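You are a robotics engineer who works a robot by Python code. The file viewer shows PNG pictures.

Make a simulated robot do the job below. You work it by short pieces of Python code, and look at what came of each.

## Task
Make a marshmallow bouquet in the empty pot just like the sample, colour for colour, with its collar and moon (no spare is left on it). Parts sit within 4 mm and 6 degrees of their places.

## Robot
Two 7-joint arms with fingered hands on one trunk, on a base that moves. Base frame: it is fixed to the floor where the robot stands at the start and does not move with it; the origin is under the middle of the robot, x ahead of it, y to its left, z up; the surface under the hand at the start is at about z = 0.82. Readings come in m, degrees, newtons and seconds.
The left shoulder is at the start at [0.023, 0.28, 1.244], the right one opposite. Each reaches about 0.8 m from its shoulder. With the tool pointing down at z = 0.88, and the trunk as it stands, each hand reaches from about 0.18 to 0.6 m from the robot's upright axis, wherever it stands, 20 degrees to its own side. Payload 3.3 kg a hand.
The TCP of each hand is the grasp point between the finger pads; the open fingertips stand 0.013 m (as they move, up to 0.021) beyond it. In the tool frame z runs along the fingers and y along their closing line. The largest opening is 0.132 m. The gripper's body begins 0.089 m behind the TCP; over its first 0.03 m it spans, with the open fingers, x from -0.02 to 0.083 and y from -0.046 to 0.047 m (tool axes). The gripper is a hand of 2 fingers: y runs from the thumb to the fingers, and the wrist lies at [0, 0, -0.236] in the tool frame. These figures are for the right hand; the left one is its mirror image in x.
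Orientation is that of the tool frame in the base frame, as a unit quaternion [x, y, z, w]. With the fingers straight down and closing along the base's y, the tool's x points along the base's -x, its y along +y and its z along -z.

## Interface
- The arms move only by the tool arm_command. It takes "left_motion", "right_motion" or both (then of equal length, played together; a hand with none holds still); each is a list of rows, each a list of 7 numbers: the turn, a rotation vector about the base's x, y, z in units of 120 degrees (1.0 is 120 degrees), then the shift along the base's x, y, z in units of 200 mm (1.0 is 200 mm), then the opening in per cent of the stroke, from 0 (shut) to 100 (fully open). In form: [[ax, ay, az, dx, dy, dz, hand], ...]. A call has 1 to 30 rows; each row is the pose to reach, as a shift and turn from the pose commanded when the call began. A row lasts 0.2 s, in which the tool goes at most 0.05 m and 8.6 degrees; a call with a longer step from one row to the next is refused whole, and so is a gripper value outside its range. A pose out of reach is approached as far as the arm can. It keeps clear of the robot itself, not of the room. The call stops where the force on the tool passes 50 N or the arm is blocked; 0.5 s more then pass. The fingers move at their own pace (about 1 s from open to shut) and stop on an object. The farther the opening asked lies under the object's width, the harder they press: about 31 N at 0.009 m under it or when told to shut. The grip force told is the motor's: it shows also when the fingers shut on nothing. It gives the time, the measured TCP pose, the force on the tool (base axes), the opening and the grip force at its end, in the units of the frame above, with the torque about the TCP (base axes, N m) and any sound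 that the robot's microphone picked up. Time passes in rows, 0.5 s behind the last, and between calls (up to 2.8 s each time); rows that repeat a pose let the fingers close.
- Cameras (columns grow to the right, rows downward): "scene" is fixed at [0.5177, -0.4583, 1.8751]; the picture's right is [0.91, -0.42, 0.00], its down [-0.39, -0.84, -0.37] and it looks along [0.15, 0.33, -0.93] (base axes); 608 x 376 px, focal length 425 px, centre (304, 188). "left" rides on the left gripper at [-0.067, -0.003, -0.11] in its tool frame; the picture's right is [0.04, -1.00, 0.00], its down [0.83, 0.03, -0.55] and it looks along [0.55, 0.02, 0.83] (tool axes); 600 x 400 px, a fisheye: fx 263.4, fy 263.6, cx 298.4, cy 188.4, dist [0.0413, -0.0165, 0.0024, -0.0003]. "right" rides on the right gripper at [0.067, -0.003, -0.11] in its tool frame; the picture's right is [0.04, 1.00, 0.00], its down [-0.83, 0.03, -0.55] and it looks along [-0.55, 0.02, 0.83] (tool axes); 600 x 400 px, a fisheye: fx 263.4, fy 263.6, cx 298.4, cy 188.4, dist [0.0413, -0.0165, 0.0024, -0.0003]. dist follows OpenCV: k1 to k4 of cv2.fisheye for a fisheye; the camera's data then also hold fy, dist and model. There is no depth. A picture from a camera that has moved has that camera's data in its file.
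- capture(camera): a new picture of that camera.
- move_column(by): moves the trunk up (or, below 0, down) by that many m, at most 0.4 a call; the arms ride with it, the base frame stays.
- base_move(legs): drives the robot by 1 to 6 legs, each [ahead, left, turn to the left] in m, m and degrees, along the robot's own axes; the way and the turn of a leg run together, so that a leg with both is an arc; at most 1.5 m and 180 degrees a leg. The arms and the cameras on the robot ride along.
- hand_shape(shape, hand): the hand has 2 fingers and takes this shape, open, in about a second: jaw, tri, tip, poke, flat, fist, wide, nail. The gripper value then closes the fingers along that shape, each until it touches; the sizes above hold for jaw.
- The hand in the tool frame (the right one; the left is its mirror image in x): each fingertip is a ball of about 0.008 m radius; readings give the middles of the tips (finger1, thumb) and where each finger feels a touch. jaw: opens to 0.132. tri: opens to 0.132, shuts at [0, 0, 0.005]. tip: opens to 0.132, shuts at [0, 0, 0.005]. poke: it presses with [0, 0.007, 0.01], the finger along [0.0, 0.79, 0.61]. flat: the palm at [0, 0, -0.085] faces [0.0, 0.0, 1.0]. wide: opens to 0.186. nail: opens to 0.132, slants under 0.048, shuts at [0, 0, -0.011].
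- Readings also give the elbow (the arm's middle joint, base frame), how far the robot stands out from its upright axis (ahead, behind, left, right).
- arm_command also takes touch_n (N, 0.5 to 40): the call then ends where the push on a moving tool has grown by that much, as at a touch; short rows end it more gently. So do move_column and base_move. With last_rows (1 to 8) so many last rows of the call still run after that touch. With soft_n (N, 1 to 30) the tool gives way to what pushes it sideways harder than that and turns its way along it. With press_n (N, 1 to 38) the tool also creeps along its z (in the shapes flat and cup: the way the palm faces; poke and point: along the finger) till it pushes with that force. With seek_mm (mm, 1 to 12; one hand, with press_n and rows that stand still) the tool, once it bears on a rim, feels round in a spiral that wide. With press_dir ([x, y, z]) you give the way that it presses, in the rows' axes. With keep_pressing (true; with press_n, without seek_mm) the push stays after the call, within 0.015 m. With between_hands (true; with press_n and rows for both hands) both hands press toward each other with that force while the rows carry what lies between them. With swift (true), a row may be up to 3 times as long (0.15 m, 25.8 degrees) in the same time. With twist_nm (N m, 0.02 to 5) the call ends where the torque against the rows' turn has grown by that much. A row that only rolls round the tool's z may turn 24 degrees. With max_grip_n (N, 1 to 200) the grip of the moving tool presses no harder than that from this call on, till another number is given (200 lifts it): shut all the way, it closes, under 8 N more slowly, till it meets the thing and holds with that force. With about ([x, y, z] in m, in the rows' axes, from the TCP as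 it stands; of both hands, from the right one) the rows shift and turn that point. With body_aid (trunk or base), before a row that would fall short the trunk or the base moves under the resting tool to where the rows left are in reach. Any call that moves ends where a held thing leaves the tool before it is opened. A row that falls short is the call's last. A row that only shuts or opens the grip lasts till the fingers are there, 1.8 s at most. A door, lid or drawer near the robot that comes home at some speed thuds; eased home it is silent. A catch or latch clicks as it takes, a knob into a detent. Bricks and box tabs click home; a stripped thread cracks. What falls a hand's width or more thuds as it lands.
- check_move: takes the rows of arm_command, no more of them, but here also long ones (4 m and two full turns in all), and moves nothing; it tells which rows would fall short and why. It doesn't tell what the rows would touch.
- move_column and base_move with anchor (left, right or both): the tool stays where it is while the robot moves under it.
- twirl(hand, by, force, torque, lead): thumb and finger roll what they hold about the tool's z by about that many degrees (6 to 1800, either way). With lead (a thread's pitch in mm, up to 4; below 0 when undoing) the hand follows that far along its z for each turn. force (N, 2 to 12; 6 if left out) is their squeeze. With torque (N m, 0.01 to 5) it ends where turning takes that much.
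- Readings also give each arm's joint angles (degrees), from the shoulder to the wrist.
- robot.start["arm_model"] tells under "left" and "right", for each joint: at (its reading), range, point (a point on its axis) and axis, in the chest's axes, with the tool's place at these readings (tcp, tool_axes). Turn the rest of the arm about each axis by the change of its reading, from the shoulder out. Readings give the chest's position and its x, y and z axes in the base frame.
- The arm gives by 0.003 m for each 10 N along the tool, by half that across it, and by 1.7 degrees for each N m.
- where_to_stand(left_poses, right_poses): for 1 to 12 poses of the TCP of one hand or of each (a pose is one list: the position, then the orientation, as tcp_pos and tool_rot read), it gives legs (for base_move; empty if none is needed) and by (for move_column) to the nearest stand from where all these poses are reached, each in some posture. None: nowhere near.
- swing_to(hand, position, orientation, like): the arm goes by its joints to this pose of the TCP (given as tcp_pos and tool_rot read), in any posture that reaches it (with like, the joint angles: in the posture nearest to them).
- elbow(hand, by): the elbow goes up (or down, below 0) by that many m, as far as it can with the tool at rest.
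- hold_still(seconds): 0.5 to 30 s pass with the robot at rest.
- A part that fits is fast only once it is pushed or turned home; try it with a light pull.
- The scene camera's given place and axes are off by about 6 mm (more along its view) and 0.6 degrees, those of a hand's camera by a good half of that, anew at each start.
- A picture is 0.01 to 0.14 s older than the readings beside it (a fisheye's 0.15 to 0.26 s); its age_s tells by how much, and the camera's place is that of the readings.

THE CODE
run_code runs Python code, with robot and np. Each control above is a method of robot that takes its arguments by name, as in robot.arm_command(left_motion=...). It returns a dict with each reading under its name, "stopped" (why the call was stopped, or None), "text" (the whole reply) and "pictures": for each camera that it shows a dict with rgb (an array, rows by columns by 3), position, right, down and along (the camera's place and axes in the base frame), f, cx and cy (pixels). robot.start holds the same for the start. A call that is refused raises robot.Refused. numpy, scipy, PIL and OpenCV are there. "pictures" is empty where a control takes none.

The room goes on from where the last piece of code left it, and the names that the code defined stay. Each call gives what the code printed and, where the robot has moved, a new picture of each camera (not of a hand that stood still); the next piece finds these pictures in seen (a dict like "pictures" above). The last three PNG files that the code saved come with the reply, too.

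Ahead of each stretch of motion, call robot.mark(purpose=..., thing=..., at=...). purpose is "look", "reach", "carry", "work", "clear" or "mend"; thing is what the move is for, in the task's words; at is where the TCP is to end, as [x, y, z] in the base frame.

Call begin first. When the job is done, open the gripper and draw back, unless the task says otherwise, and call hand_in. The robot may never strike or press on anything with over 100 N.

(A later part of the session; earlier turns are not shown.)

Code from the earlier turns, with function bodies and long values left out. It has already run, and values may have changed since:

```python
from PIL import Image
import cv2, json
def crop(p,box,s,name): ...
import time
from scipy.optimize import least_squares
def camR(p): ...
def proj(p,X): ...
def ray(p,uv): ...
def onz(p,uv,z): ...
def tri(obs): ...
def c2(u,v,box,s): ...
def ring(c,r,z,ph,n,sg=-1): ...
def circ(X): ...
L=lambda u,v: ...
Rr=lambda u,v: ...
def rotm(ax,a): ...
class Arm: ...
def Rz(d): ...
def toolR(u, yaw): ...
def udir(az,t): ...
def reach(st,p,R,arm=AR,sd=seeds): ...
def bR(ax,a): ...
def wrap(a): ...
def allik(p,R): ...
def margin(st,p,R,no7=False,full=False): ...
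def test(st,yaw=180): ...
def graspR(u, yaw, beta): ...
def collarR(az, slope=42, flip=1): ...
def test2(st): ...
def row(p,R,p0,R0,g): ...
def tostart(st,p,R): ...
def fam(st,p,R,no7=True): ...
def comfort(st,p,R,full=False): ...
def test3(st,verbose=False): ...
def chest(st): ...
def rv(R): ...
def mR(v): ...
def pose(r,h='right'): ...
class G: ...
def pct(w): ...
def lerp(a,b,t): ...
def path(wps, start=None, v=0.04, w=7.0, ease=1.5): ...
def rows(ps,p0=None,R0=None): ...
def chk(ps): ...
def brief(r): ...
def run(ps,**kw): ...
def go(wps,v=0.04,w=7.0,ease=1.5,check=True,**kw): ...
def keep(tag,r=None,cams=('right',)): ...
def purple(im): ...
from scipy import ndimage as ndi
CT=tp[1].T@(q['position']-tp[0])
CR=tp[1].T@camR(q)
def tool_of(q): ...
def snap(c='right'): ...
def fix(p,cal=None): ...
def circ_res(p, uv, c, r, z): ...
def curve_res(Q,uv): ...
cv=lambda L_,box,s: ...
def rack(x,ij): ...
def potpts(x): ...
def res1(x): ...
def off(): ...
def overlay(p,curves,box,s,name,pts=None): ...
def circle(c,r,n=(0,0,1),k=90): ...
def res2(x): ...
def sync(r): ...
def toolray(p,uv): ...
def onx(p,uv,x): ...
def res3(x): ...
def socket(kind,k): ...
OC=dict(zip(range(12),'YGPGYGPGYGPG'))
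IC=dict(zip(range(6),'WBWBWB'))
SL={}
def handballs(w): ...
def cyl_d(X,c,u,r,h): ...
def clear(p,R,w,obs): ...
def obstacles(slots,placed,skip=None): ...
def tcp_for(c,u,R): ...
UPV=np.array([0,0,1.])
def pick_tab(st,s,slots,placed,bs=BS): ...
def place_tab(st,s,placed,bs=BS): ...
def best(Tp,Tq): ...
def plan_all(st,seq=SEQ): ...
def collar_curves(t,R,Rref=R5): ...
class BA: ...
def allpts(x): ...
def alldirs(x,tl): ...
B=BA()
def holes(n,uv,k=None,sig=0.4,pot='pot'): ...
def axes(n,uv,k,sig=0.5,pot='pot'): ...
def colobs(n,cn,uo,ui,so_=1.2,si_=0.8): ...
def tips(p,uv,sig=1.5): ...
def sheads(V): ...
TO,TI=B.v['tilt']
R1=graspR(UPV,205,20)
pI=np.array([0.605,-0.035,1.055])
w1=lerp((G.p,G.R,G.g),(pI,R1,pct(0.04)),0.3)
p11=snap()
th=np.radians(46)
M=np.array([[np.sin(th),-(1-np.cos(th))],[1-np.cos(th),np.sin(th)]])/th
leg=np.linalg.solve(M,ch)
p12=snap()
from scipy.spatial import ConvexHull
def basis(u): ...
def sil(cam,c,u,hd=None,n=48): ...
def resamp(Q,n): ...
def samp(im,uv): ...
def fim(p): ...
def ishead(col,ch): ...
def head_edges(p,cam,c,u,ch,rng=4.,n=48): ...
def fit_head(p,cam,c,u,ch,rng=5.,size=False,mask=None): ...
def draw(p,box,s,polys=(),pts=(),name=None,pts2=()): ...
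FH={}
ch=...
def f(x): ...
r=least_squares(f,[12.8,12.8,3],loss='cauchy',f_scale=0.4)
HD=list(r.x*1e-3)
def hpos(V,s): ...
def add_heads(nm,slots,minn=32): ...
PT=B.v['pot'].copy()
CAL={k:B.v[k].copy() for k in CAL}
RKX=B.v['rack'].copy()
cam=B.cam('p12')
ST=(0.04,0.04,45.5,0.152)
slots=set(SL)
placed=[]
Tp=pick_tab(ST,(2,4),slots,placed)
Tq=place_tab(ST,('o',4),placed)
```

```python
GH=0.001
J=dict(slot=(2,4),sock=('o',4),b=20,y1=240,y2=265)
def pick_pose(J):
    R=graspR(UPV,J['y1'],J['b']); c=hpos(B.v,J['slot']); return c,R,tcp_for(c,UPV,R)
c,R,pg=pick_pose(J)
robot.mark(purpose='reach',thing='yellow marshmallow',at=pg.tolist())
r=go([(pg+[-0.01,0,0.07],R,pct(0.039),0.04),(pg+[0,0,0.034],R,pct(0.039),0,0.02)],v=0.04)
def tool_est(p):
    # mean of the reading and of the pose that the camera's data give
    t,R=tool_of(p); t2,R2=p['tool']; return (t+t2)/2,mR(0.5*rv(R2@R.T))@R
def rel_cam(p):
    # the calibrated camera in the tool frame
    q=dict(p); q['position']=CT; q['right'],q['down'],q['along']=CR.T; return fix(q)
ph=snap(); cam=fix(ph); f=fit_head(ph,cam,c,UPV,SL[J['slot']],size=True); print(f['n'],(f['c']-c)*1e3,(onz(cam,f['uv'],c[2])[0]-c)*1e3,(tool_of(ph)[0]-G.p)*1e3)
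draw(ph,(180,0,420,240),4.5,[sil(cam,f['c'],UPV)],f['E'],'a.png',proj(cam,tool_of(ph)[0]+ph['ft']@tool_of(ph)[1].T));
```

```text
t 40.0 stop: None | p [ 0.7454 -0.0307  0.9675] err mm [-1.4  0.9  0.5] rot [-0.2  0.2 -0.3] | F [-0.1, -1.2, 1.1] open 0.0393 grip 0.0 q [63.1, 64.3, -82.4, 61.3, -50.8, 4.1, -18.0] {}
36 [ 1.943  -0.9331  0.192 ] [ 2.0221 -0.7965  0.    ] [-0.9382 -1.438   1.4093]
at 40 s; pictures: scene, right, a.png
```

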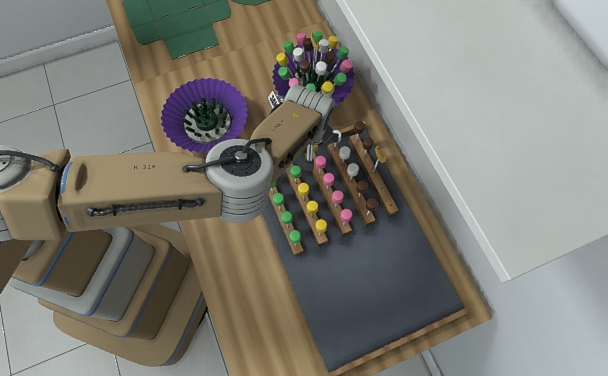

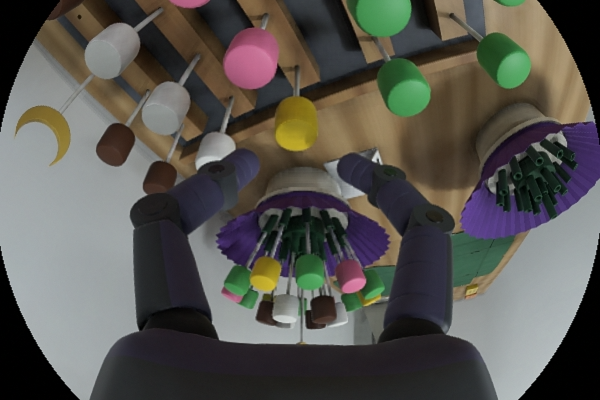

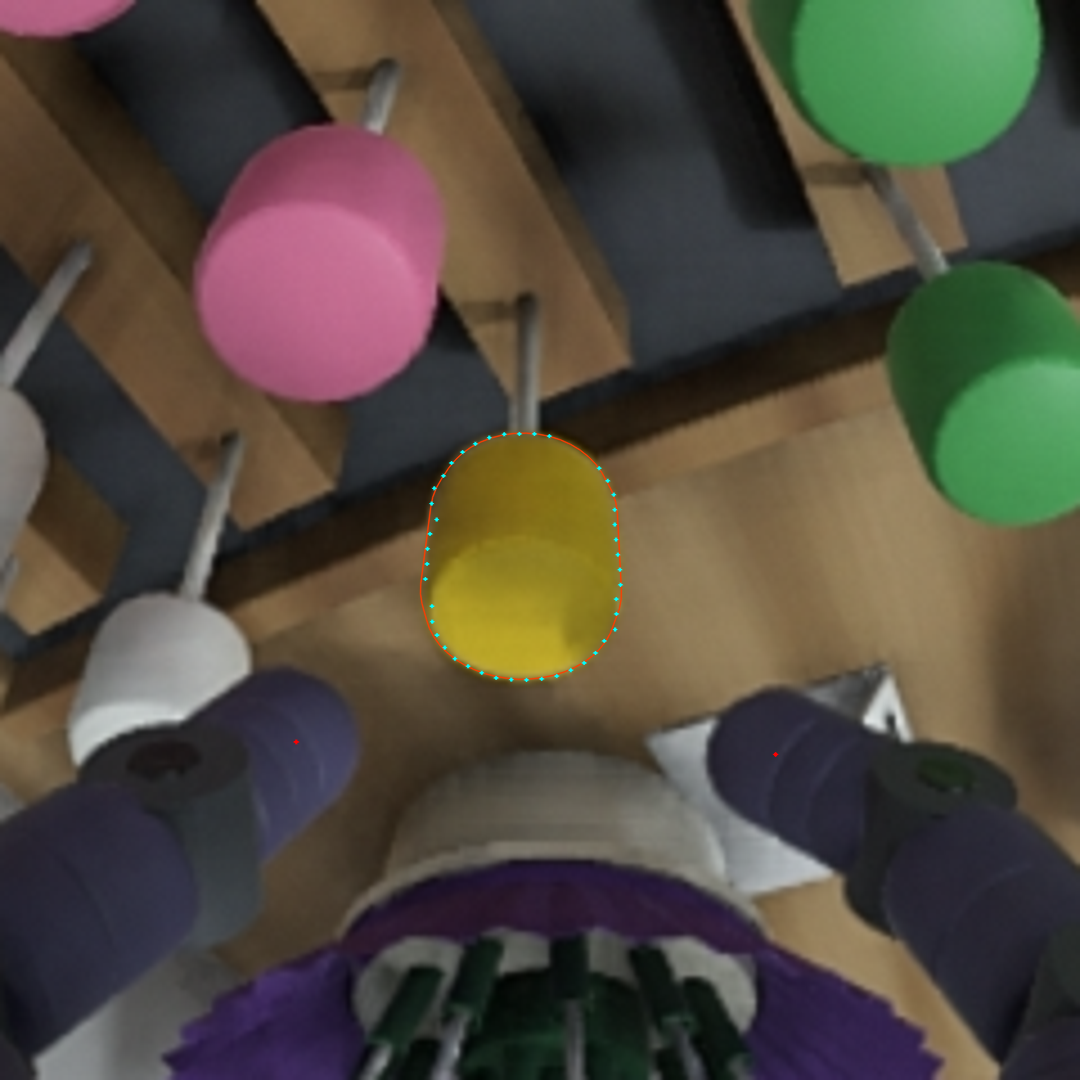

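```python
def upd():
    global PT,CAL,RKX,TO,TI
    B.solve(it=4); PT=B.v['pot'].copy(); CAL={k:B.v[k].copy() for k in CAL}; RKX=B.v['rack'].copy(); TO,TI=B.v['tilt']
def tool_from(cam):
    rc_=rel_cam({'cam':'right'}); R=camR(cam)@camR(rc_).T; return cam['position']-R@rc_['position'],R
SCOL=[OC[(k+2)%12] for k in range(12)]+[IC[(k+1)%6] for k in range(6)]
def add_sample(nm,minn=36):
    cam=B.cam(nm); p=B.pics[nm]; X=sheads(B.v); x=B.v['pot'].copy(); x[:3]=B.v['samp'][:3]; U=alldirs(x,B.v['tilt']); n=0
    for k in range(18):
        uv=proj(cam,X[k])[0]
        if not (30<uv[0]<570 and 10<uv[1]<325) or SCOL[k]=='W': continue
        f=fit_head(p,cam,X[k],U[k],SCOL[k],rng=3.)
        if f and f['n']>=minn: n+=1; B.see(nm,['samp','pot','tilt'],(lambda k,uv:lambda c,V:(proj(c,sheads(V)[k])[0]-uv)/0.5)(k,f['uv']),nm+'S')
    return n
B.pic('h1',ph); print(add_heads('h1',slots),add_sample('h1'),add_sample('p11'),add_sample('p12'))
t0=time.time(); upd(); print(time.time()-t0); B.show('right','pot','tilt','rack','samp','n_h1')
t,Rt=tool_from(B.cam('h1')); c,R,pg=pick_pose(J); print('tool-cmd',(t-G.p)*1e3,np.degrees(rv(Rt@G.R.T)),'shift',(pg-t)*1e3)
tg=G.p+pg-t
r=go([(np.r_[tg[:2],G.p[2]-0.012],G.R,G.g,0.008),(tg,G.R,G.g)],v=0.012)
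pg1=snap(); cam=fix(pg1); f=fit_head(pg1,cam,c,UPV,'Y',size=True); t,Rt=tool_of(pg1); print(f['n'],'head in tool',Rt.T@(f['c']-t)*1e3)
draw(pg1,(180,0,420,240),4.5,[sil(cam,f['c'],UPV)],f['E'],'a.png',proj(cam,t+pg1['ft']@Rt.T));
```

```text
5 1 3 4
1.8858904838562012
right [ 0.0005  0.0039 -0.0014 -0.0054  0.0017 -0.0037] +- [0.0004 0.0003 0.0007 0.0016 0.0016 0.0014]
pot [ 0.5339  0.1738 15.7128  0.056   0.9082  0.0262  0.9308  0.9511] +- [0.0007 0.0006 0.1289 0.0002 0.0008 0.0001 0.0007 0.0007]
tilt [21.8823 10.7401] +- [0.2517 0.2738]
rack [ 0.6122 -0.2262  0.9271  0.0657  0.0498 -1.4336] +- [0.0007 0.0005 0.0007 0.0002 0.0001 0.1084]
samp [ 0.8437  0.1626 88.1824  0.0718] +- [0.001  0.0009 0.2194 0.0006]
n_h1 [ 0.0005  0.0001 -0.0005 -0.0004  0.0006  0.0002] +- [0.0006 0.0005 0.0005 0.002  0.002  0.0016]
tool-cmd [-1.5898 -1.4714  1.8445] [ 0.0584  0.0526 -0.2168] shift [  3.1666   1.1753 -36.0306]
t 41.5 stop: None | p [ 0.747  -0.0287  0.9318] err mm [-2.9  1.8  0.9] rot [-0.2  0.2 -0.3] | F [0.4, -0.5, 0.0] open 0.0393 grip 0.1 q [59.2, 59.3, -83.5, 52.9, -45.9, 6.9, -20.6] {}
41 head in tool [ 1.3744 -1.1247  6.2035]
at 41 s; pictures: scene, right, a.png
```

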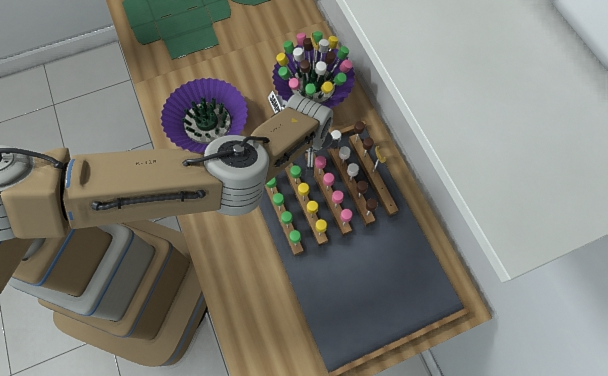

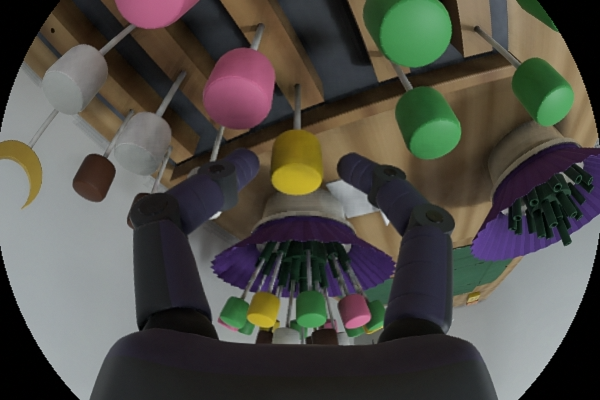

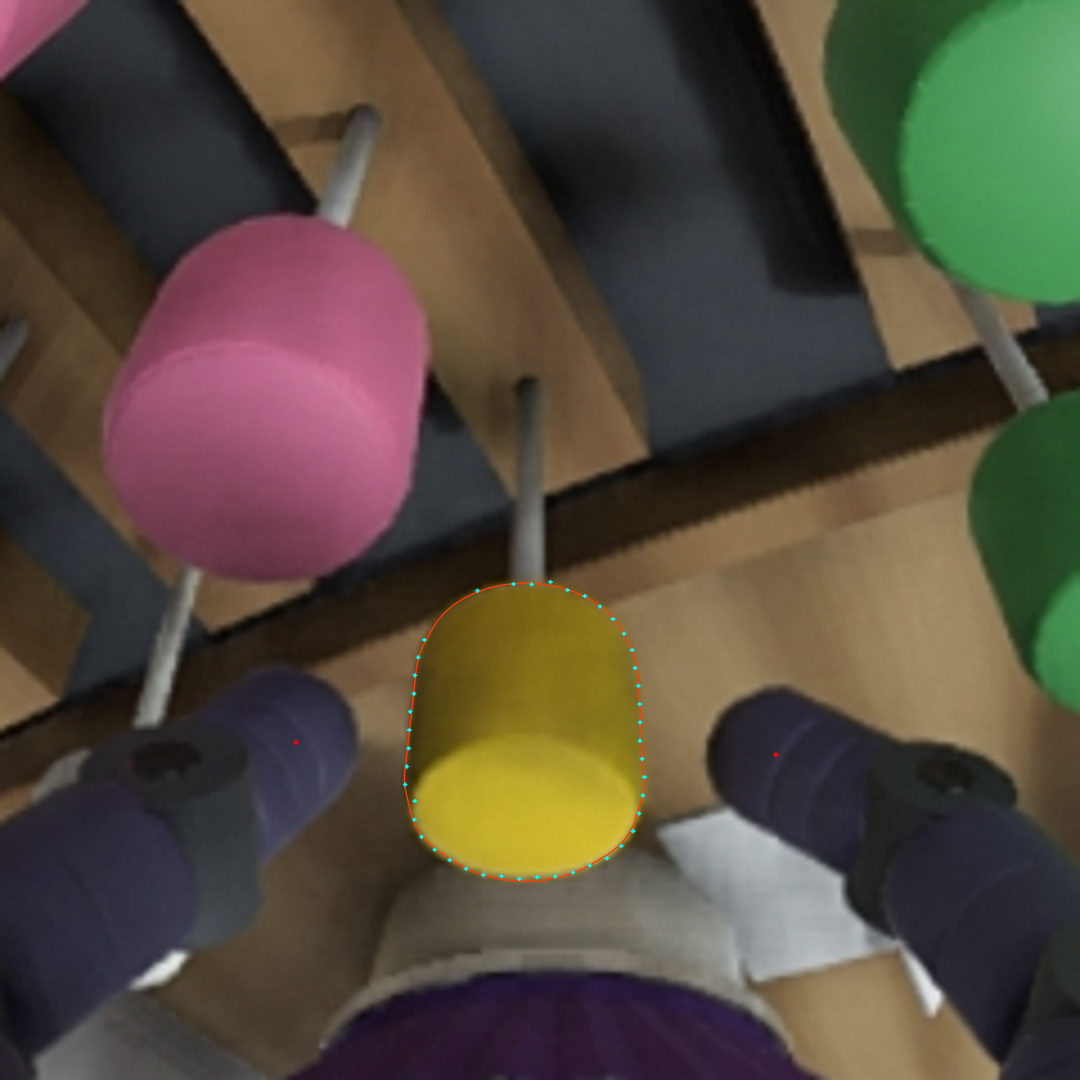

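```python
r=run([(G.p,G.R,0)],max_grip_n=9)
print(r['right_fingertips'],r.get('right_touch'))
pg2=snap(); cam=fix(pg2); f2=fit_head(pg2,cam,c,UPV,'Y',size=True); t,Rt=tool_of(pg2); print(f2['n'],'head in tool',Rt.T@(f2['c']-t)*1e3)
cam1=fix(pg1); fp=fit_head(pg1,cam1,hpos(B.v,(2,3)),UPV,'P',size=True); fg=fit_head(pg1,cam1,hpos(B.v,(1,4)),UPV,'G',size=True)
def ff(x): return np.concatenate([curve_res(sil(cam1,h['c']+x[3+2*i]*1e-3*cam1['right']+x[4+2*i]*1e-3*cam1['down'],UPV,x[:3]*1e-3),h['E']) for i,h in enumerate((f,fp,fg))])
rr=least_squares(ff,[13,14,4]+[0]*6,loss='cauchy',f_scale=0.4); print(rr.x,np.std(rr.fun))
draw(pg2,(180,0,420,240),4.5,[sil(cam,f2['c'],UPV)],f2['E'],'a.png');
```

```text
t 42.8 stop: None | p [ 0.747  -0.0283  0.9315] err mm [-2.9  2.2  0.6] rot [-0.2  0.2 -0.3] | F [0.4, -0.1, 0.4] open 0.0226 grip 9.1 q [59.2, 59.3, -83.5, 52.9, -45.9, 6.9, -20.6] {}
[[0.0003, 0.0188, 0.0056], [0.0007, -0.0186, 0.0039]] [[0.001, 0.0127, 0.0038], [-0.0002, -0.0135, 0.0037]]
41 head in tool [1.9253 0.0571 4.7729]
[13.0855 13.9885  5.2853 -0.0083  0.042  -0.0105  0.018   0.0227  0.0261] 0.3717296231770427
at 43 s; pictures: scene, right, a.png
```

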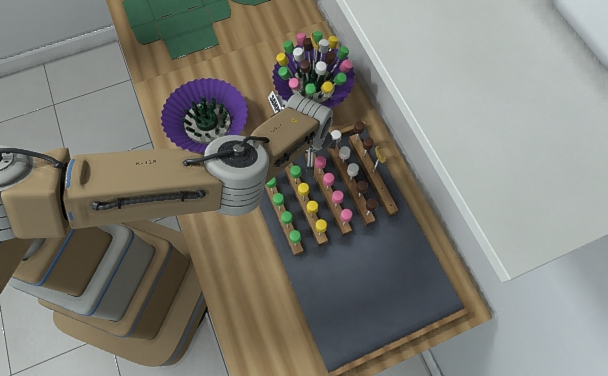

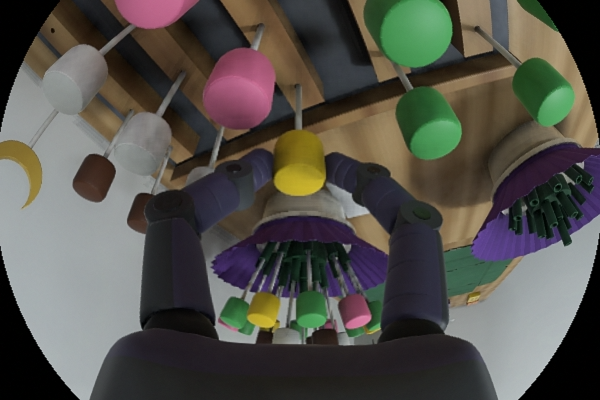

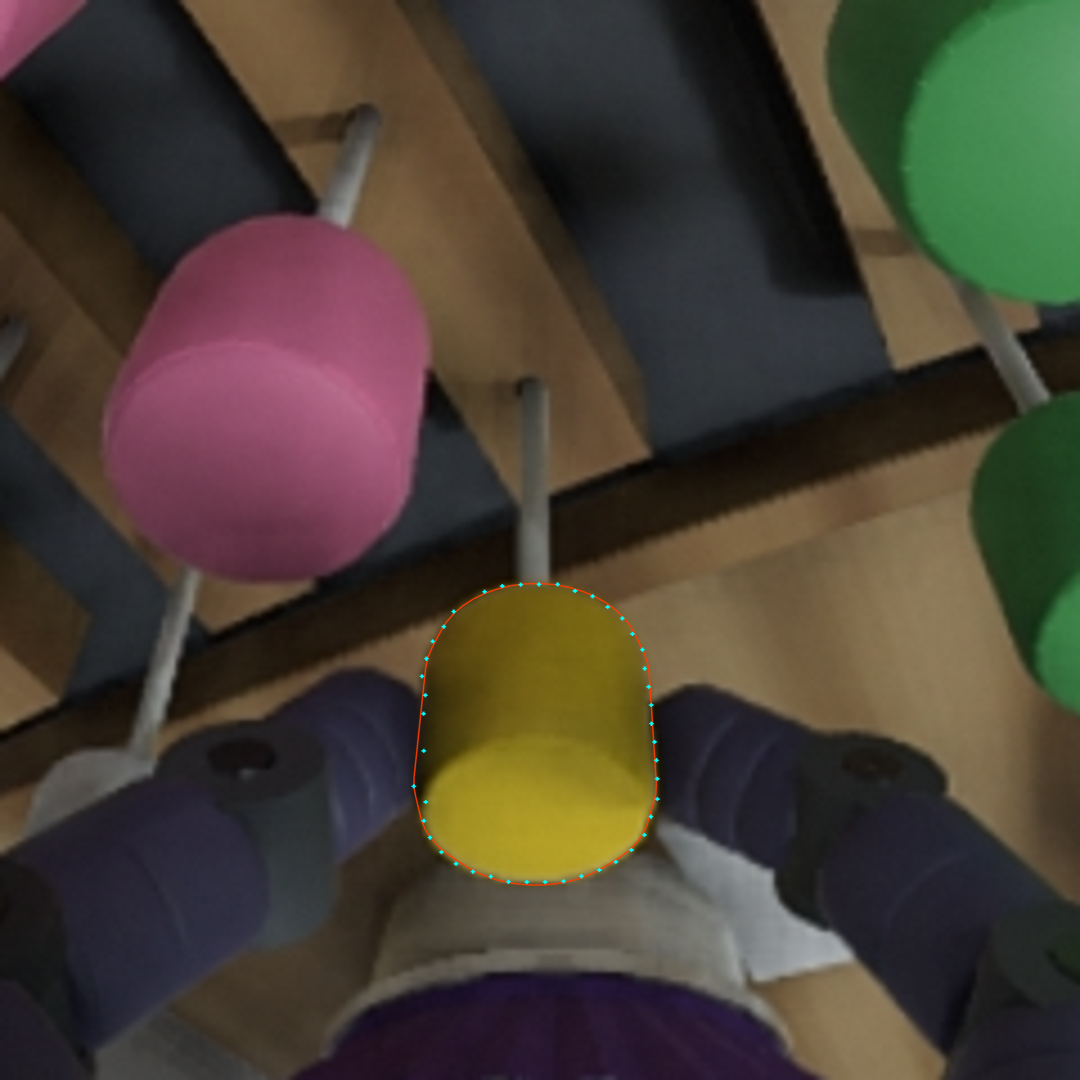

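```python
HD=[0.0131,0.014,0.0053]; HR,HH=0.0131,0.0135; LH=0.072; LS=0.102
def all_obs(slots,placed,skip=None):
    o=obstacles(slots,placed,skip); sm=B.v['samp']
    o+=[(np.r_[sm[:2],0.91],UPV,0.111,0.085),(np.r_[sm[:2],0.93],UPV,0.055,0.09),(np.r_[sm[:2],1.0],UPV,0.025,0.09)]
    o+=[(np.r_[PT[:2],0.9],UPV,0.032,0.033),(np.r_[PT[:2],0.92],UPV,0.006,0.032)]
    for s in placed:
        if s!='moon': t,u=socket(*s); o.append((t+LH/2*u,u,0.002,LH/2))
    return o
def collar_d(X):
    q=np.c_[np.hypot(*(X[:,:2]-PT[:2]).T),X[:,2]]; a=np.array([0.065,0.878]); b=np.array([0.114,0.924])-a
    t=np.clip((q-a)@b/(b@b),0,1); return np.linalg.norm(q-a-t[:,None]*b,axis=1)
def path_clear(ps,obs,held=None,w=None,sub=3):
    out=[]; prev=(G.p,G.R,G.g) if not isinstance(ps,tuple) else ps[0]; ps=ps if not isinstance(ps,tuple) else ps[1]
    for q in ps:
        m=[1,1]
        for t in np.arange(1,sub+1)/sub:
            p,R,g=lerp(prev,q,t); Bh=handballs(w or max(g*0.00132,0.023)); X=p+Bh[:,:3]@R.T
            m[0]=min(m[0],min((cyl_d(X,*o)-Bh[:,3]).min() for o in obs),(collar_d(X)-Bh[:,3]).min())
            if held is not None:
                Y=p+(held[0]-np.outer(np.linspace(0,held[2],22),held[1]))@R.T; rr=np.r_[0.016,np.full(21,0.002)]
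                m[1]=min(m[1],min((cyl_d(Y,*o)-rr).min() for o in obs),(collar_d(Y)-rr).min())
        out.append(m); prev=q
    return np.minimum(np.array(out)*1e3,99).round().astype(int).T
def held_nom(J):
    R=graspR(UPV,J['y1'],J['b']); u=R.T@UPV; return np.array([0.0005,-0.0003,0.004])-GH*u,u,LS
def place_pose(J,d,held=None):
    # pose with the stick's tip d above the tube's mouth
    t,u=socket(*J['sock']); R=graspR(u,J['y2'],J['b']); h=held or held_nom(J)
    ax=np.cross(R@h[1],u); R=mR(ax)@R
    return t+(d+h[2])*u-R@h[0],R
def carry_path(J,d=0.008,top=0.055,zl=0.125,via=None,start=None):
    p0,R0,g0=start or (G.p,G.R,G.g); pe,Re=place_pose(J,d); pa,_=place_pose(J,top)
    wp=[(p0+[0,0,0.04],R0,0,0.0,0.015),(p0+[0,0,zl],mR(0.12*rv(Re@R0.T))@R0,0,0.035,0.035)]
    if via is not None: wp.append((np.array(via),mR(0.65*rv(Re@R0.T))@R0,0,0.08))
    wp+=[(pa,Re,0,0.03),(pe,Re,0,0,0.018)]
    return path(wp,start=start,v=0.042,w=7.5)
G.g=0
ps=carry_path(J,d=0.018,top=0.065,via=[0.57,0.14,1.09]); print(len(ps)); print(path_clear(ps,all_obs(slots,placed,J['slot']),held_nom(J))); print(chk(ps))
```

```text
19
[[14 18 25 34 54 84 99 99 99 99 99 99 99 99 99 99 99 87 82]
 [21 21 22 29 33 35 33 34 50 58 52 56 39 23 23 39 38 31 29]]
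every row is in reach
at 43 s; pictures: scene
```

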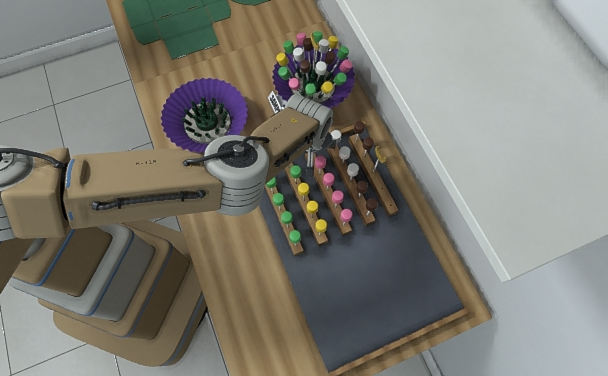

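```python
robot.mark(purpose='carry',thing='yellow marshmallow',at=place_pose(J,-0.028)[0].tolist())
r=run(ps); print(r['right_touch'])
pi1=snap(); li1=snap('left'); si1=snap('scene')
h=held_nom(J); t,Rt=tool_of(pi1); tip=t+Rt@(h[0]-h[1]*h[2])
overlay(pi1,[],(200,0,400,210),5,'a.png',pts=np.r_[allpts(PT),[tip]]); overlay(li1,[],(450,10,580,150),7,'b.png',pts=np.r_[allpts(PT),[tip]]);
```

```text
t 47.7 stop: None | p [0.458  0.2472 1.0245] err mm [-2.1  2.6  0.2] rot [ 0.3 -0.  -0.1] | F [0.3, -0.1, 0.5] open 0.0219 grip 8.9 q [95.7, 4.6, -118.8, 89.4, -68.8, -10.6, 42.8] {}
[[0.0013, 0.013, 0.0039], [-0.0007, -0.0128, 0.0039]]
at 48 s; pictures: scene, right, a.png, b.png
```

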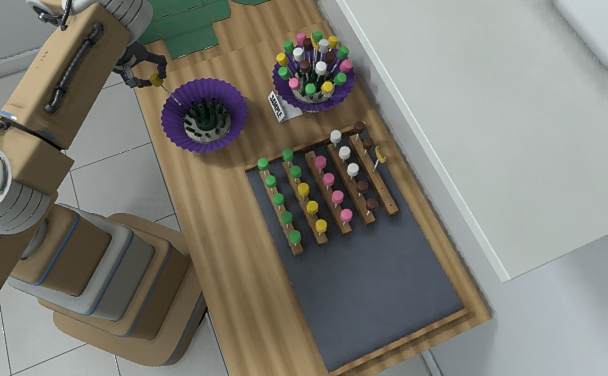

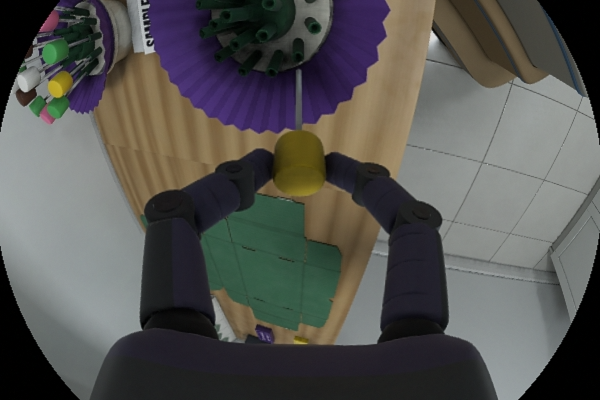

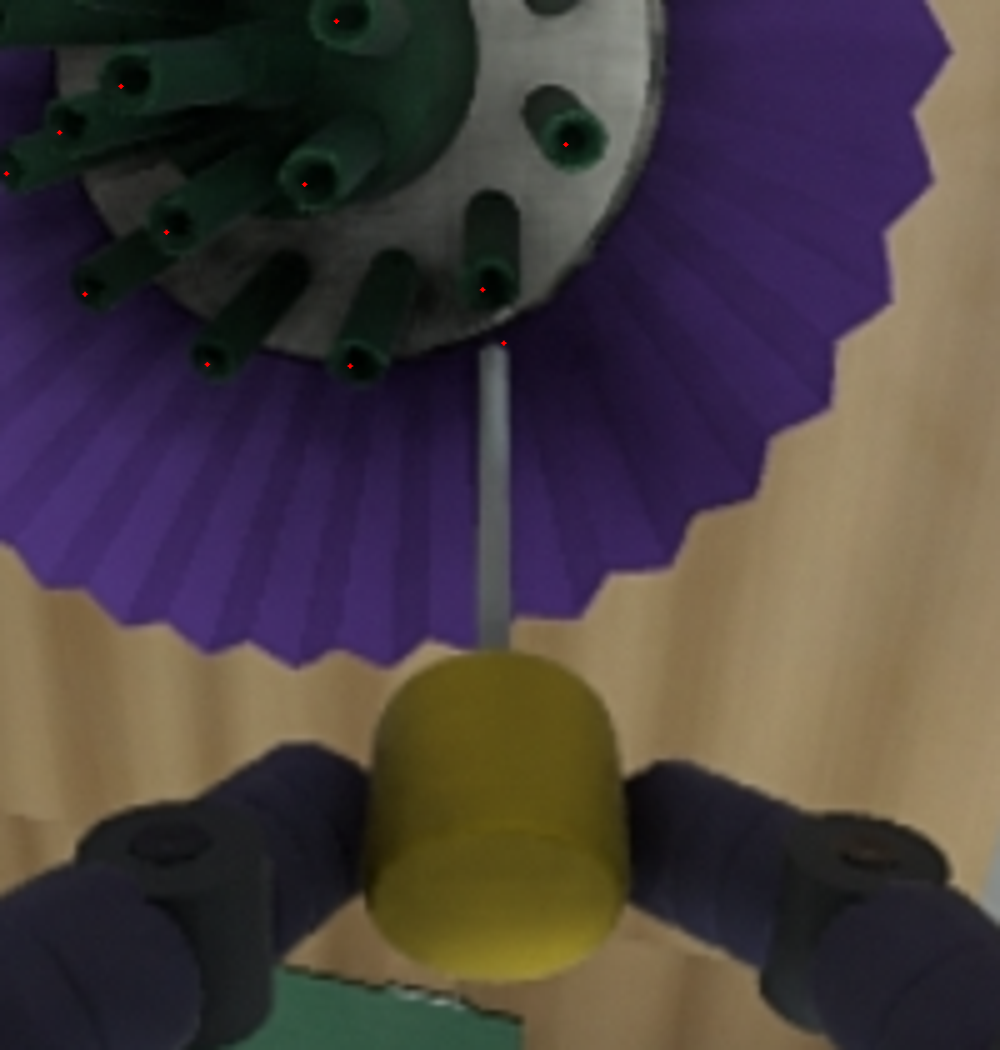

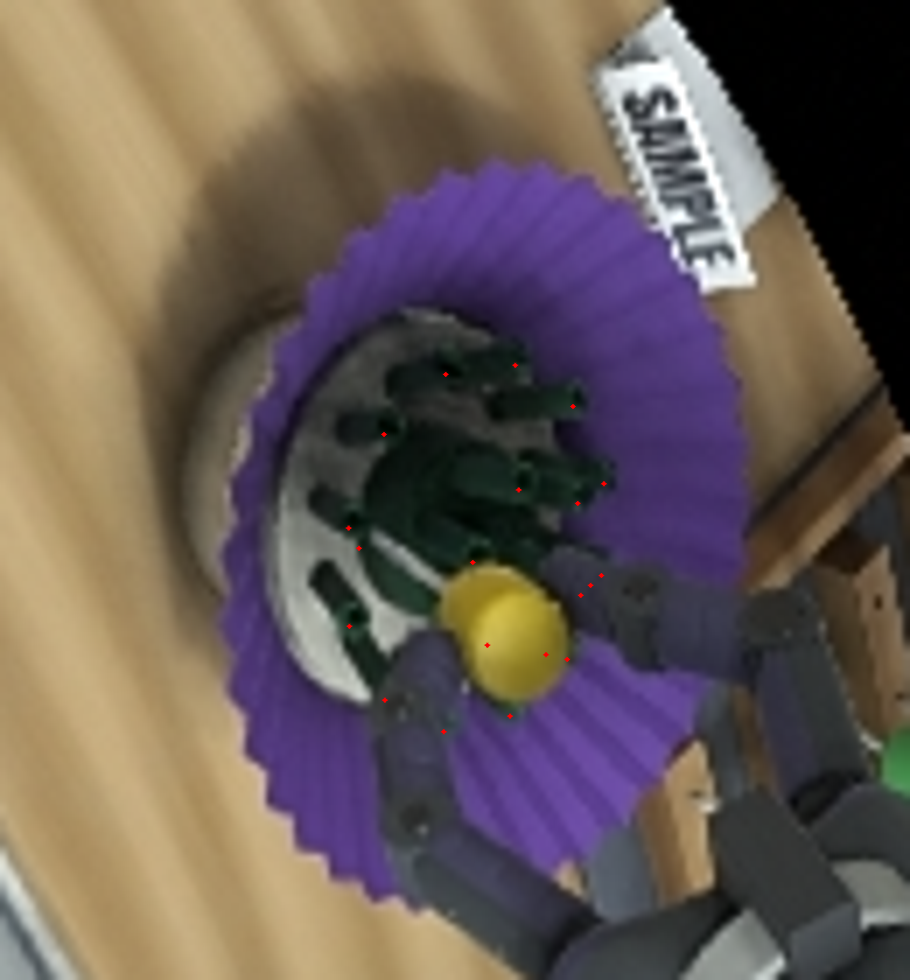

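```python
def bright(p,gm=0.6):
    q=dict(p); q['rgb']=(255*(p['rgb']/255.)**gm).astype('uint8'); q.pop('fl',None); return q
def mouth_fit(p,cam,X,u,rng=3.5,shift=(0,0)):
    im=fim(p); g=np.log(ndi.gaussian_filter(im[...,1],0.4)+6); a,b=basis(u); t=np.linspace(0,2*np.pi,20,endpoint=False); e=np.cos(t)[:,None]*a+np.sin(t)[:,None]*b
    ringp=proj(cam,X+0.0038*e); hol=proj(cam,np.r_[X+0.0009*e[::2],X+0.0019*e]); s=np.arange(-rng,rng+0.01,0.25); D=np.stack(np.meshgrid(s,s),-1).reshape(-1,2)+shift
    f=lambda Q:ndi.map_coordinates(g,[(Q[None]+D[:,None])[...,1],(Q[None]+D[:,None])[...,0]],order=1,mode='nearest')
    Rg_=f(ringp); H=f(hol); sc_=0.5*Rg_.mean(1)+0.5*np.sort(Rg_,1)[:,:8].mean(1)-H.mean(1); i=sc_.argmax()
    return proj(cam,X)[0]+D[i],sc_[i],D[i]
def find_mouths(p,cam,ks=range(19),rng=3.5,shift=(0,0)):
    X=allpts(PT); U=alldirs(PT,(TO,TI)); o={}
    for k in ks:
        uv=proj(cam,X[k])[0]; v=cam['position']-X[k]; v/=np.linalg.norm(v)
        if 15<uv[0]<585 and 6<uv[1]<320 and v@U[k]>0.4: o[k]=mouth_fit(p,cam,X[k],U[k],rng,shift)+(v@U[k],)
    return o
cam=fix(pi1); M=find_mouths(pi1,cam)
for k,m in M.items(): print(k,m[2],round(m[1],2),round(m[3],2))
X=allpts(PT); U=alldirs(PT,(TO,TI))
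draw(bright(pi1),(205,0,335,100),9,[proj(cam,circle(X[k],0.0046,U[k],30))+m[2] for k,m in M.items()],[],'a.png',[m[0] for m in M.values()]);
draw(bright(pi1),(275,35,325,140),10,[],[],'b.png');
draw(bright(si1),(145,65,205,120),15,[],[],'c.png',proj(fix(si1),[tip,X[4]]));
```

```text
0 [ 0.5  -1.75] 0.09 0.52
1 [ 2.   -1.75] 0.38 0.57
2 [ 0.75 -1.75] 0.48 0.66
3 [ 2.   -0.25] 0.75 0.78
4 [ 2.25 -0.5 ] 0.72 0.9
5 [ 1.75 -1.  ] 0.85 0.98
12 [ 2.75 -1.75] 0.65 0.71
13 [ 2.5 -1.5] 0.76 0.79
14 [ 2.75 -0.75] 0.84 0.93
18 [ 2.5  -1.75] 0.87 0.85
at 48 s; pictures: a.png, b.png, c.png
```

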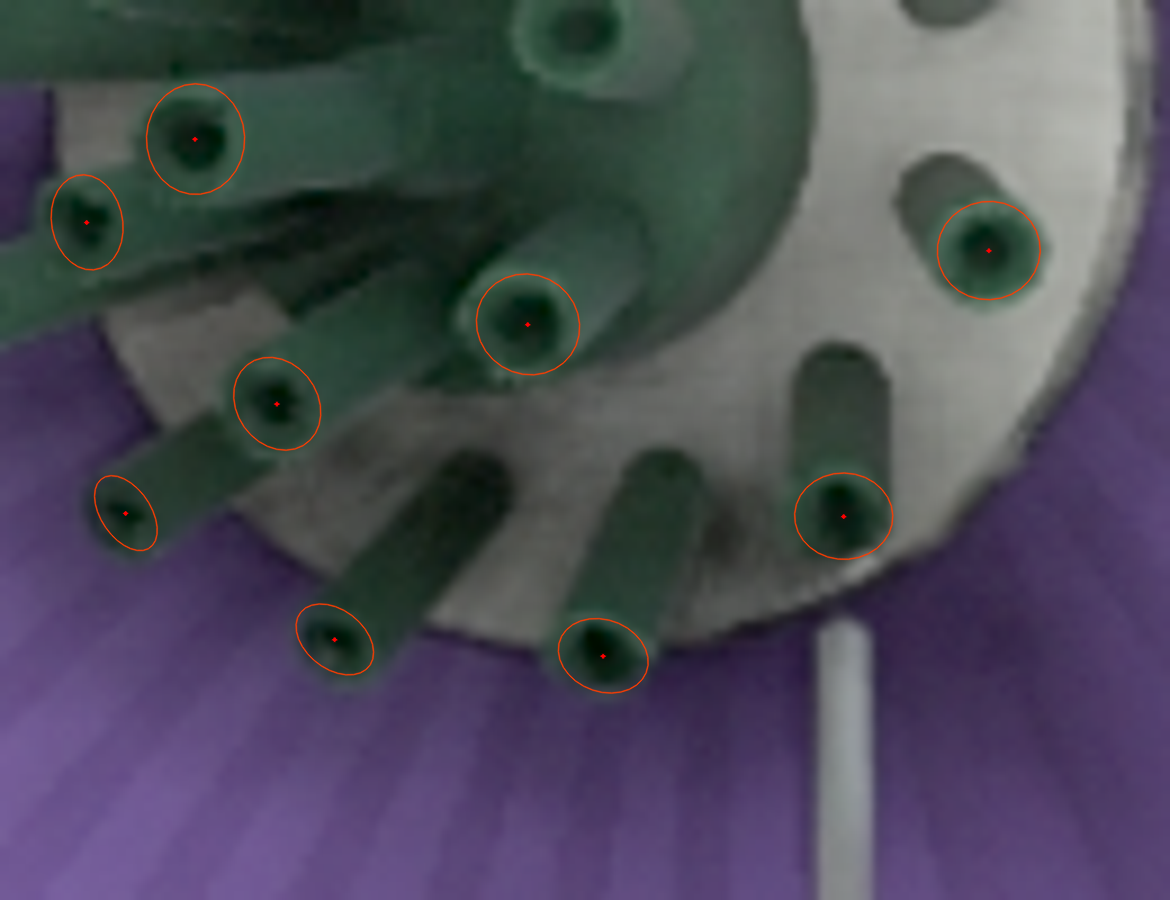

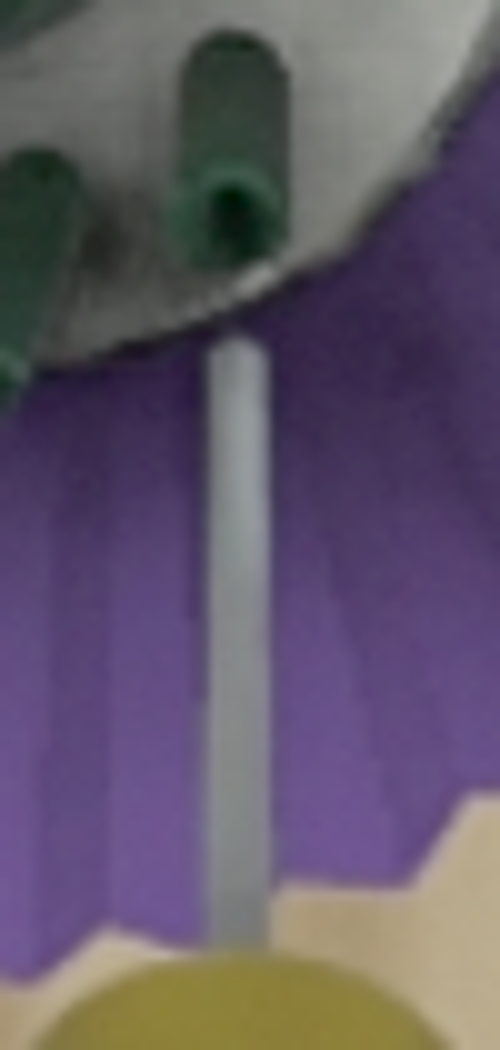

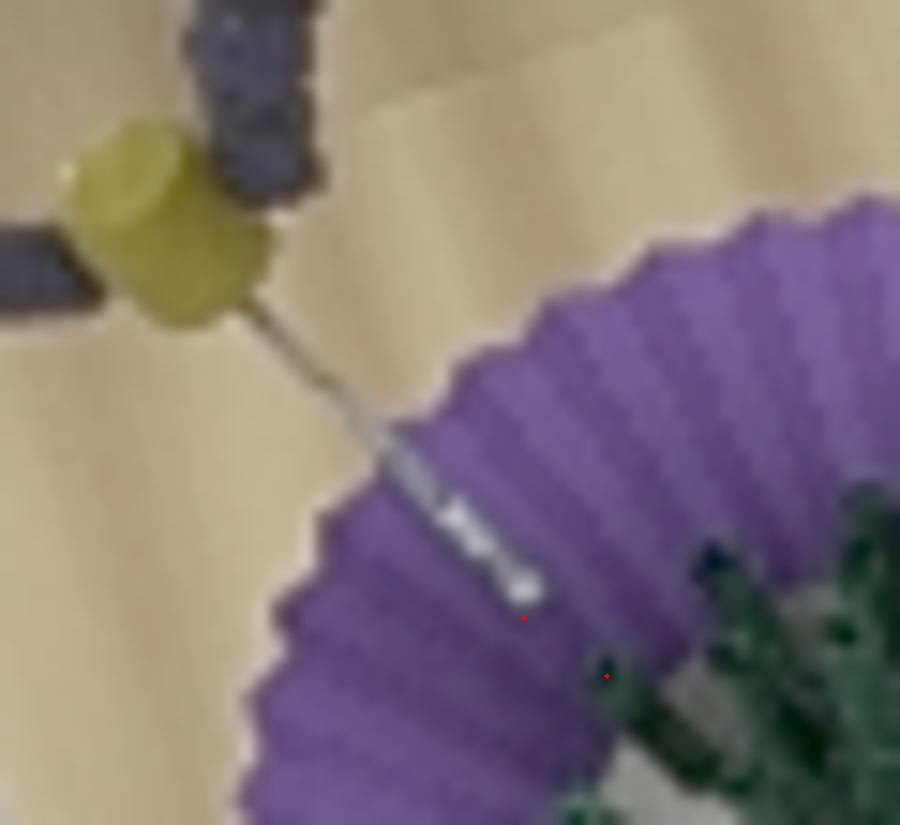

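```python
def add_mouths(nm,M,minsc=0.45,minv=0.6,sig=0.5):
    ks=[k for k,m in M.items() if m[1]>minsc and m[3]>minv]
    if ks: holes(nm,np.array([M[k][0] for k in ks]),ks,sig)
    return ks
B.pic('i1',pi1); print(add_mouths('i1',M)); upd(); B.show('right','pot','tilt','n_i1'); B.rms()
RC=rel_cam(pi1); h=held_nom(J)
fh=fit_head(pi1,RC,h[0],h[1],'Y',size=True); print('head',fh['c']*1e3,fh['n'])
def stick_line(p,a,b,half=7):
    # centre points of a light stick between pixels a (head end) and b (tip end)
    im=fim(p); d=(b-a)/np.linalg.norm(b-a); n=np.array([-d[1],d[0]]); out=[]; s=np.arange(-half,half+0.01,0.25)
    for t in np.arange(0,np.linalg.norm(b-a),1.5):
        V=samp(im,(a+t*d)[None]+s[:,None]*n); g=np.linalg.norm(ndi.gaussian_filter1d(V,2,axis=0,order=1),axis=1); best_=(0,0,0)
        for w in range(18,31):
            sc_=np.minimum(g[:-w],g[w:])+0.2*(g[:-w]+g[w:]); mid=V[w//2:w//2+len(sc_)]; sc_=sc_*(np.ptp(mid,axis=1)<0.22*mid.mean(1)+4); i=sc_.argmax()
            if sc_[i]>best_[0]: best_=(sc_[i],(s[i]+s[i+w])/2,w/4)
        if best_[0]>1.5: out.append([*(a+t*d+best_[1]*n),best_[2]])
    return np.array(out)
a=proj(RC,fh['c']-0.032*h[1])[0]; b=proj(RC,fh['c']-0.095*h[1])[0]; Ls=stick_line(pi1,a,b); print(Ls[::4])
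camI=B.cam('i1'); tI,RI=tool_from(camI); sI=fix(si1)
Ms=cv([(607,667),(712,560)],(145,65),15); ds=(Ms-proj(sI,allpts(PT)[[4,3]])).mean(0); print('scene shift',ds)
tipuv=np.array([298.3,70.8]); tm=np.array(G.last['right_touch']).mean(0)
def f(x):
    c=x[:3]*1e-3; u=mR([x[3],x[4],0])@h[1]; L_=x[5]*1e-3
    line=proj(RC,c-np.outer(np.linspace(0,0.12,13),u))
    return np.r_[(proj(RC,c)[0]-fh['uv'])/0.3,(proj(RC,c-L_*u)[0]-tipuv)/0.5,curve_res(line,Ls[:,:2])/1.0,np.cross(tm-c,u)/0.0005,(np.linalg.norm(c-RC['position'])-np.linalg.norm(fh['c']-RC['position']))/0.002,
       (proj(sI,tI+RI@(c-L_*u))[0]-proj(sI,tI+RI@c)[0]-(cv([(525,588)],(145,65),15)[0]-cv([(168,225)],(145,65),15)[0]))/0.4,x[3:5]/0.05]
rr=least_squares(f,[*(h[0]*1e3),0,0,100]); print(rr.x[:3],np.degrees(rr.x[3:5]),rr.x[5],np.sqrt(np.diag(np.linalg.inv(rr.jac.T@rr.jac))))
```

```text
[2, 3, 4, 5, 12, 13, 14, 18]
right [ 0.0004  0.004  -0.0016 -0.0051  0.0022 -0.0046] +- [0.0003 0.0003 0.0007 0.0016 0.0016 0.0014]
pot [ 0.5334  0.1734 15.7192  0.056   0.9083  0.0262  0.9309  0.9511] +- [0.0006 0.0005 0.1217 0.0001 0.0007 0.0001 0.0007 0.0007]
tilt [21.9433 10.7614] +- [0.2451 0.2729]
n_i1 [-0.0007  0.0004  0.     -0.0006 -0.0002 -0.0028] +- [0.0005 0.0006 0.0006 0.0021 0.0021 0.0022]
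[('l0h', 1.3), ('r0h', 0.4), ('s0h', 0.4), ('l3h', 0.7), ('p7h', 0.6), ('p7h', 0.6), ('p7a', 1.1), ('l7h', 0.6), ('s0k', 0.5), ('r0k', 0.4), ('s0c', 0.8), ('r0c', 1.0), ('p1c', 0.5), ('s2c', 0.5), ('p2c', 0.7), ('ft', 1.4), ('ft', 0.9), ('ft', 0.6), ('ft', 0.5), ('p9h', 0.5), ('p9a', 1.0), ('p8h', 0.8), ('p8a', 1.1), ('p10h', 0.9), ('p10a', 1.2), ('samp', 0.6), ('p11H', 0.2), ('p11H', 0.1), ('p11H', 0.3), ('p11H', 0.2), ('p11H', 0.1), ('p11H', 0.1), ('p11H', 0.1), ('p11H', 0.1), ('p11H', 0.1), ('p11H', 0.4), ('p11H', 0.1), ('p11H', 0.2), ('p11H', 0.1), ('p11H', 0.4), ('p11H', 0.0), ('p12H', 0.1), ('p12H', 0.2), ('p12H', 0.2), ('p12H', 0.2), ('p12H', 0.3), ('p12H', 0.2), ('p12H', 0.1), ('p12H', 0.4), ('p12H', 0.2), ('p12H', 0.1), ('p12H', 0.2), ('p12H', 0.1), ('p12H', 0.3), ('p12H', 0.2), ('p12H', 0.3), ('p12h', 0.5), ('h1H', 0.2), ('h1H', 0.2), ('h1H', 0.1), ('h1H', 0.2), ('h1H', 0.1), ('h1S', 0.2), ('p11S', 0.3), ('p11S', 0.2), ('p11S', 0.2), ('p12S', 0.4), ('p12S', 0.5), ('p12S', 0.2), ('p12S', 0.3), ('i1h', 1.0)]
head [1.5807 0.0803 4.9201] 40
[[298.9439 122.6144   7.5   ]
 [298.453  116.602    6.25  ]
 [298.337  110.5979   6.25  ]
 [298.4709 104.5994   6.25  ]
 [298.4799  98.5981   6.    ]
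 [298.3638  92.594    6.    ]
 [298.4978  86.5955   6.    ]
 [298.3818  80.5914   5.5   ]
 [298.2658  74.5873   5.5   ]]
scene shift [-0.0331 -0.2544]
[1.1049 0.0719 5.7987] [1.2608 0.5711] 94.78063657761959 [0.3014 0.1336 0.5787 0.0029 0.0123 1.7969]
at 48 s; pictures: none, as the robot has not moved
```

```python
LS=0.0965; LB=0.0945
def held_fit(p,J,tipuv=None,hprior=None):
    RC=rel_cam(p); h=hprior or held_nom(J); ch=SL[J['slot']]
    fh=fit_head(p,RC,h[0],h[1],ch,size=True,rng=6.)
    c0=fh['c'] if fh else h[0]
    Ls=stick_line(p,proj(RC,c0-0.036*h[1])[0],proj(RC,c0-0.088*h[1])[0])
    tc=np.array(p['touch']).mean(0) if p.get('touch') is not None else np.array([0.0003,0,0.0039])
    tm=0.5*tc+0.5*np.array([0.0003,0,0.0039])
    def f(x):
        c=x[:3]*1e-3; u=mR([x[3],x[4],0])@h[1]; line=proj(RC,c-np.outer(np.linspace(0,0.12,13),u))
        o=[np.cross(tm-c,u)/0.0005,(c-h[0])/0.003,x[3:5]/0.04]
        if len(Ls): o.append(curve_res(line,Ls[:,:2])/0.8)
        if fh: o+=[(proj(RC,c)[0]-fh['uv'])/0.3,[(np.linalg.norm(c-RC['position'])-np.linalg.norm(fh['c']-RC['position']))/0.002]]
        if tipuv is not None: o.append((proj(RC,c-LB*u)[0]-tipuv)/0.4)
        return np.concatenate(o)
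    rr=least_squares(f,[*(h[0]*1e3),0,0],loss='soft_l1',f_scale=1.5); x=rr.x
    print('held: head',x[:3].round(1),'turn',np.degrees(x[3:5]).round(1),'n',fh and fh['n'],len(Ls))
    return (x[:3]*1e-3,mR([x[3],x[4],0])@h[1],LS),fh,Ls
def cmd_for(J,held,tI,RI,d,hole=None):
    # command that puts the tip d above the mouth, given the tool's true pose (tI,RI) at the present command
    t,u=socket(*J['sock']); t=t if hole is None else hole
    dR=mR(np.cross(RI@held[1],u)); R=dR@RI; p=t+(d+held[2])*u-R@held[0]
    return G.p+p-tI,dR@G.R
pi1['touch']=G.last['right_touch']
held,fh,Ls=held_fit(pi1,J,tipuv); tI,RI=tool_from(B.cam('i1')); t,u=socket(*J['sock'])
e=tI+RI@(held[0]-LS*held[1])-t; print('tip: along',e@u*1e3,'across',(e-u*(e@u))*1e3)
pc,Rc=cmd_for(J,held,tI,RI,0.001)
r=go([(pc+0.008*u,Rc,0,0.004),(pc,Rc,0)],v=0.006,w=1.0)
pi2=snap(); pi2['touch']=r['right_touch']; draw(bright(pi2),(265,30,335,110),11,[],[],'a.png');
```

```text
held: head [1.1 0.1 5.8] turn [1.3 0.7] n 40 29
tip: along 24.380829021034334 across [-0.6078 -0.2487 -0.1053]
t 49.2 stop: None | p [0.467  0.2386 1.0024] err mm [-1.5  0.5 -1. ] rot [-0.   0.3 -0.1] | F [-0.7, 0.1, 0.5] open 0.0219 grip 9.2 q [93.1, 6.9, -120.3, 88.2, -65.5, -12.2, 39.7] {}
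at 49 s; pictures: scene, right, a.png
```

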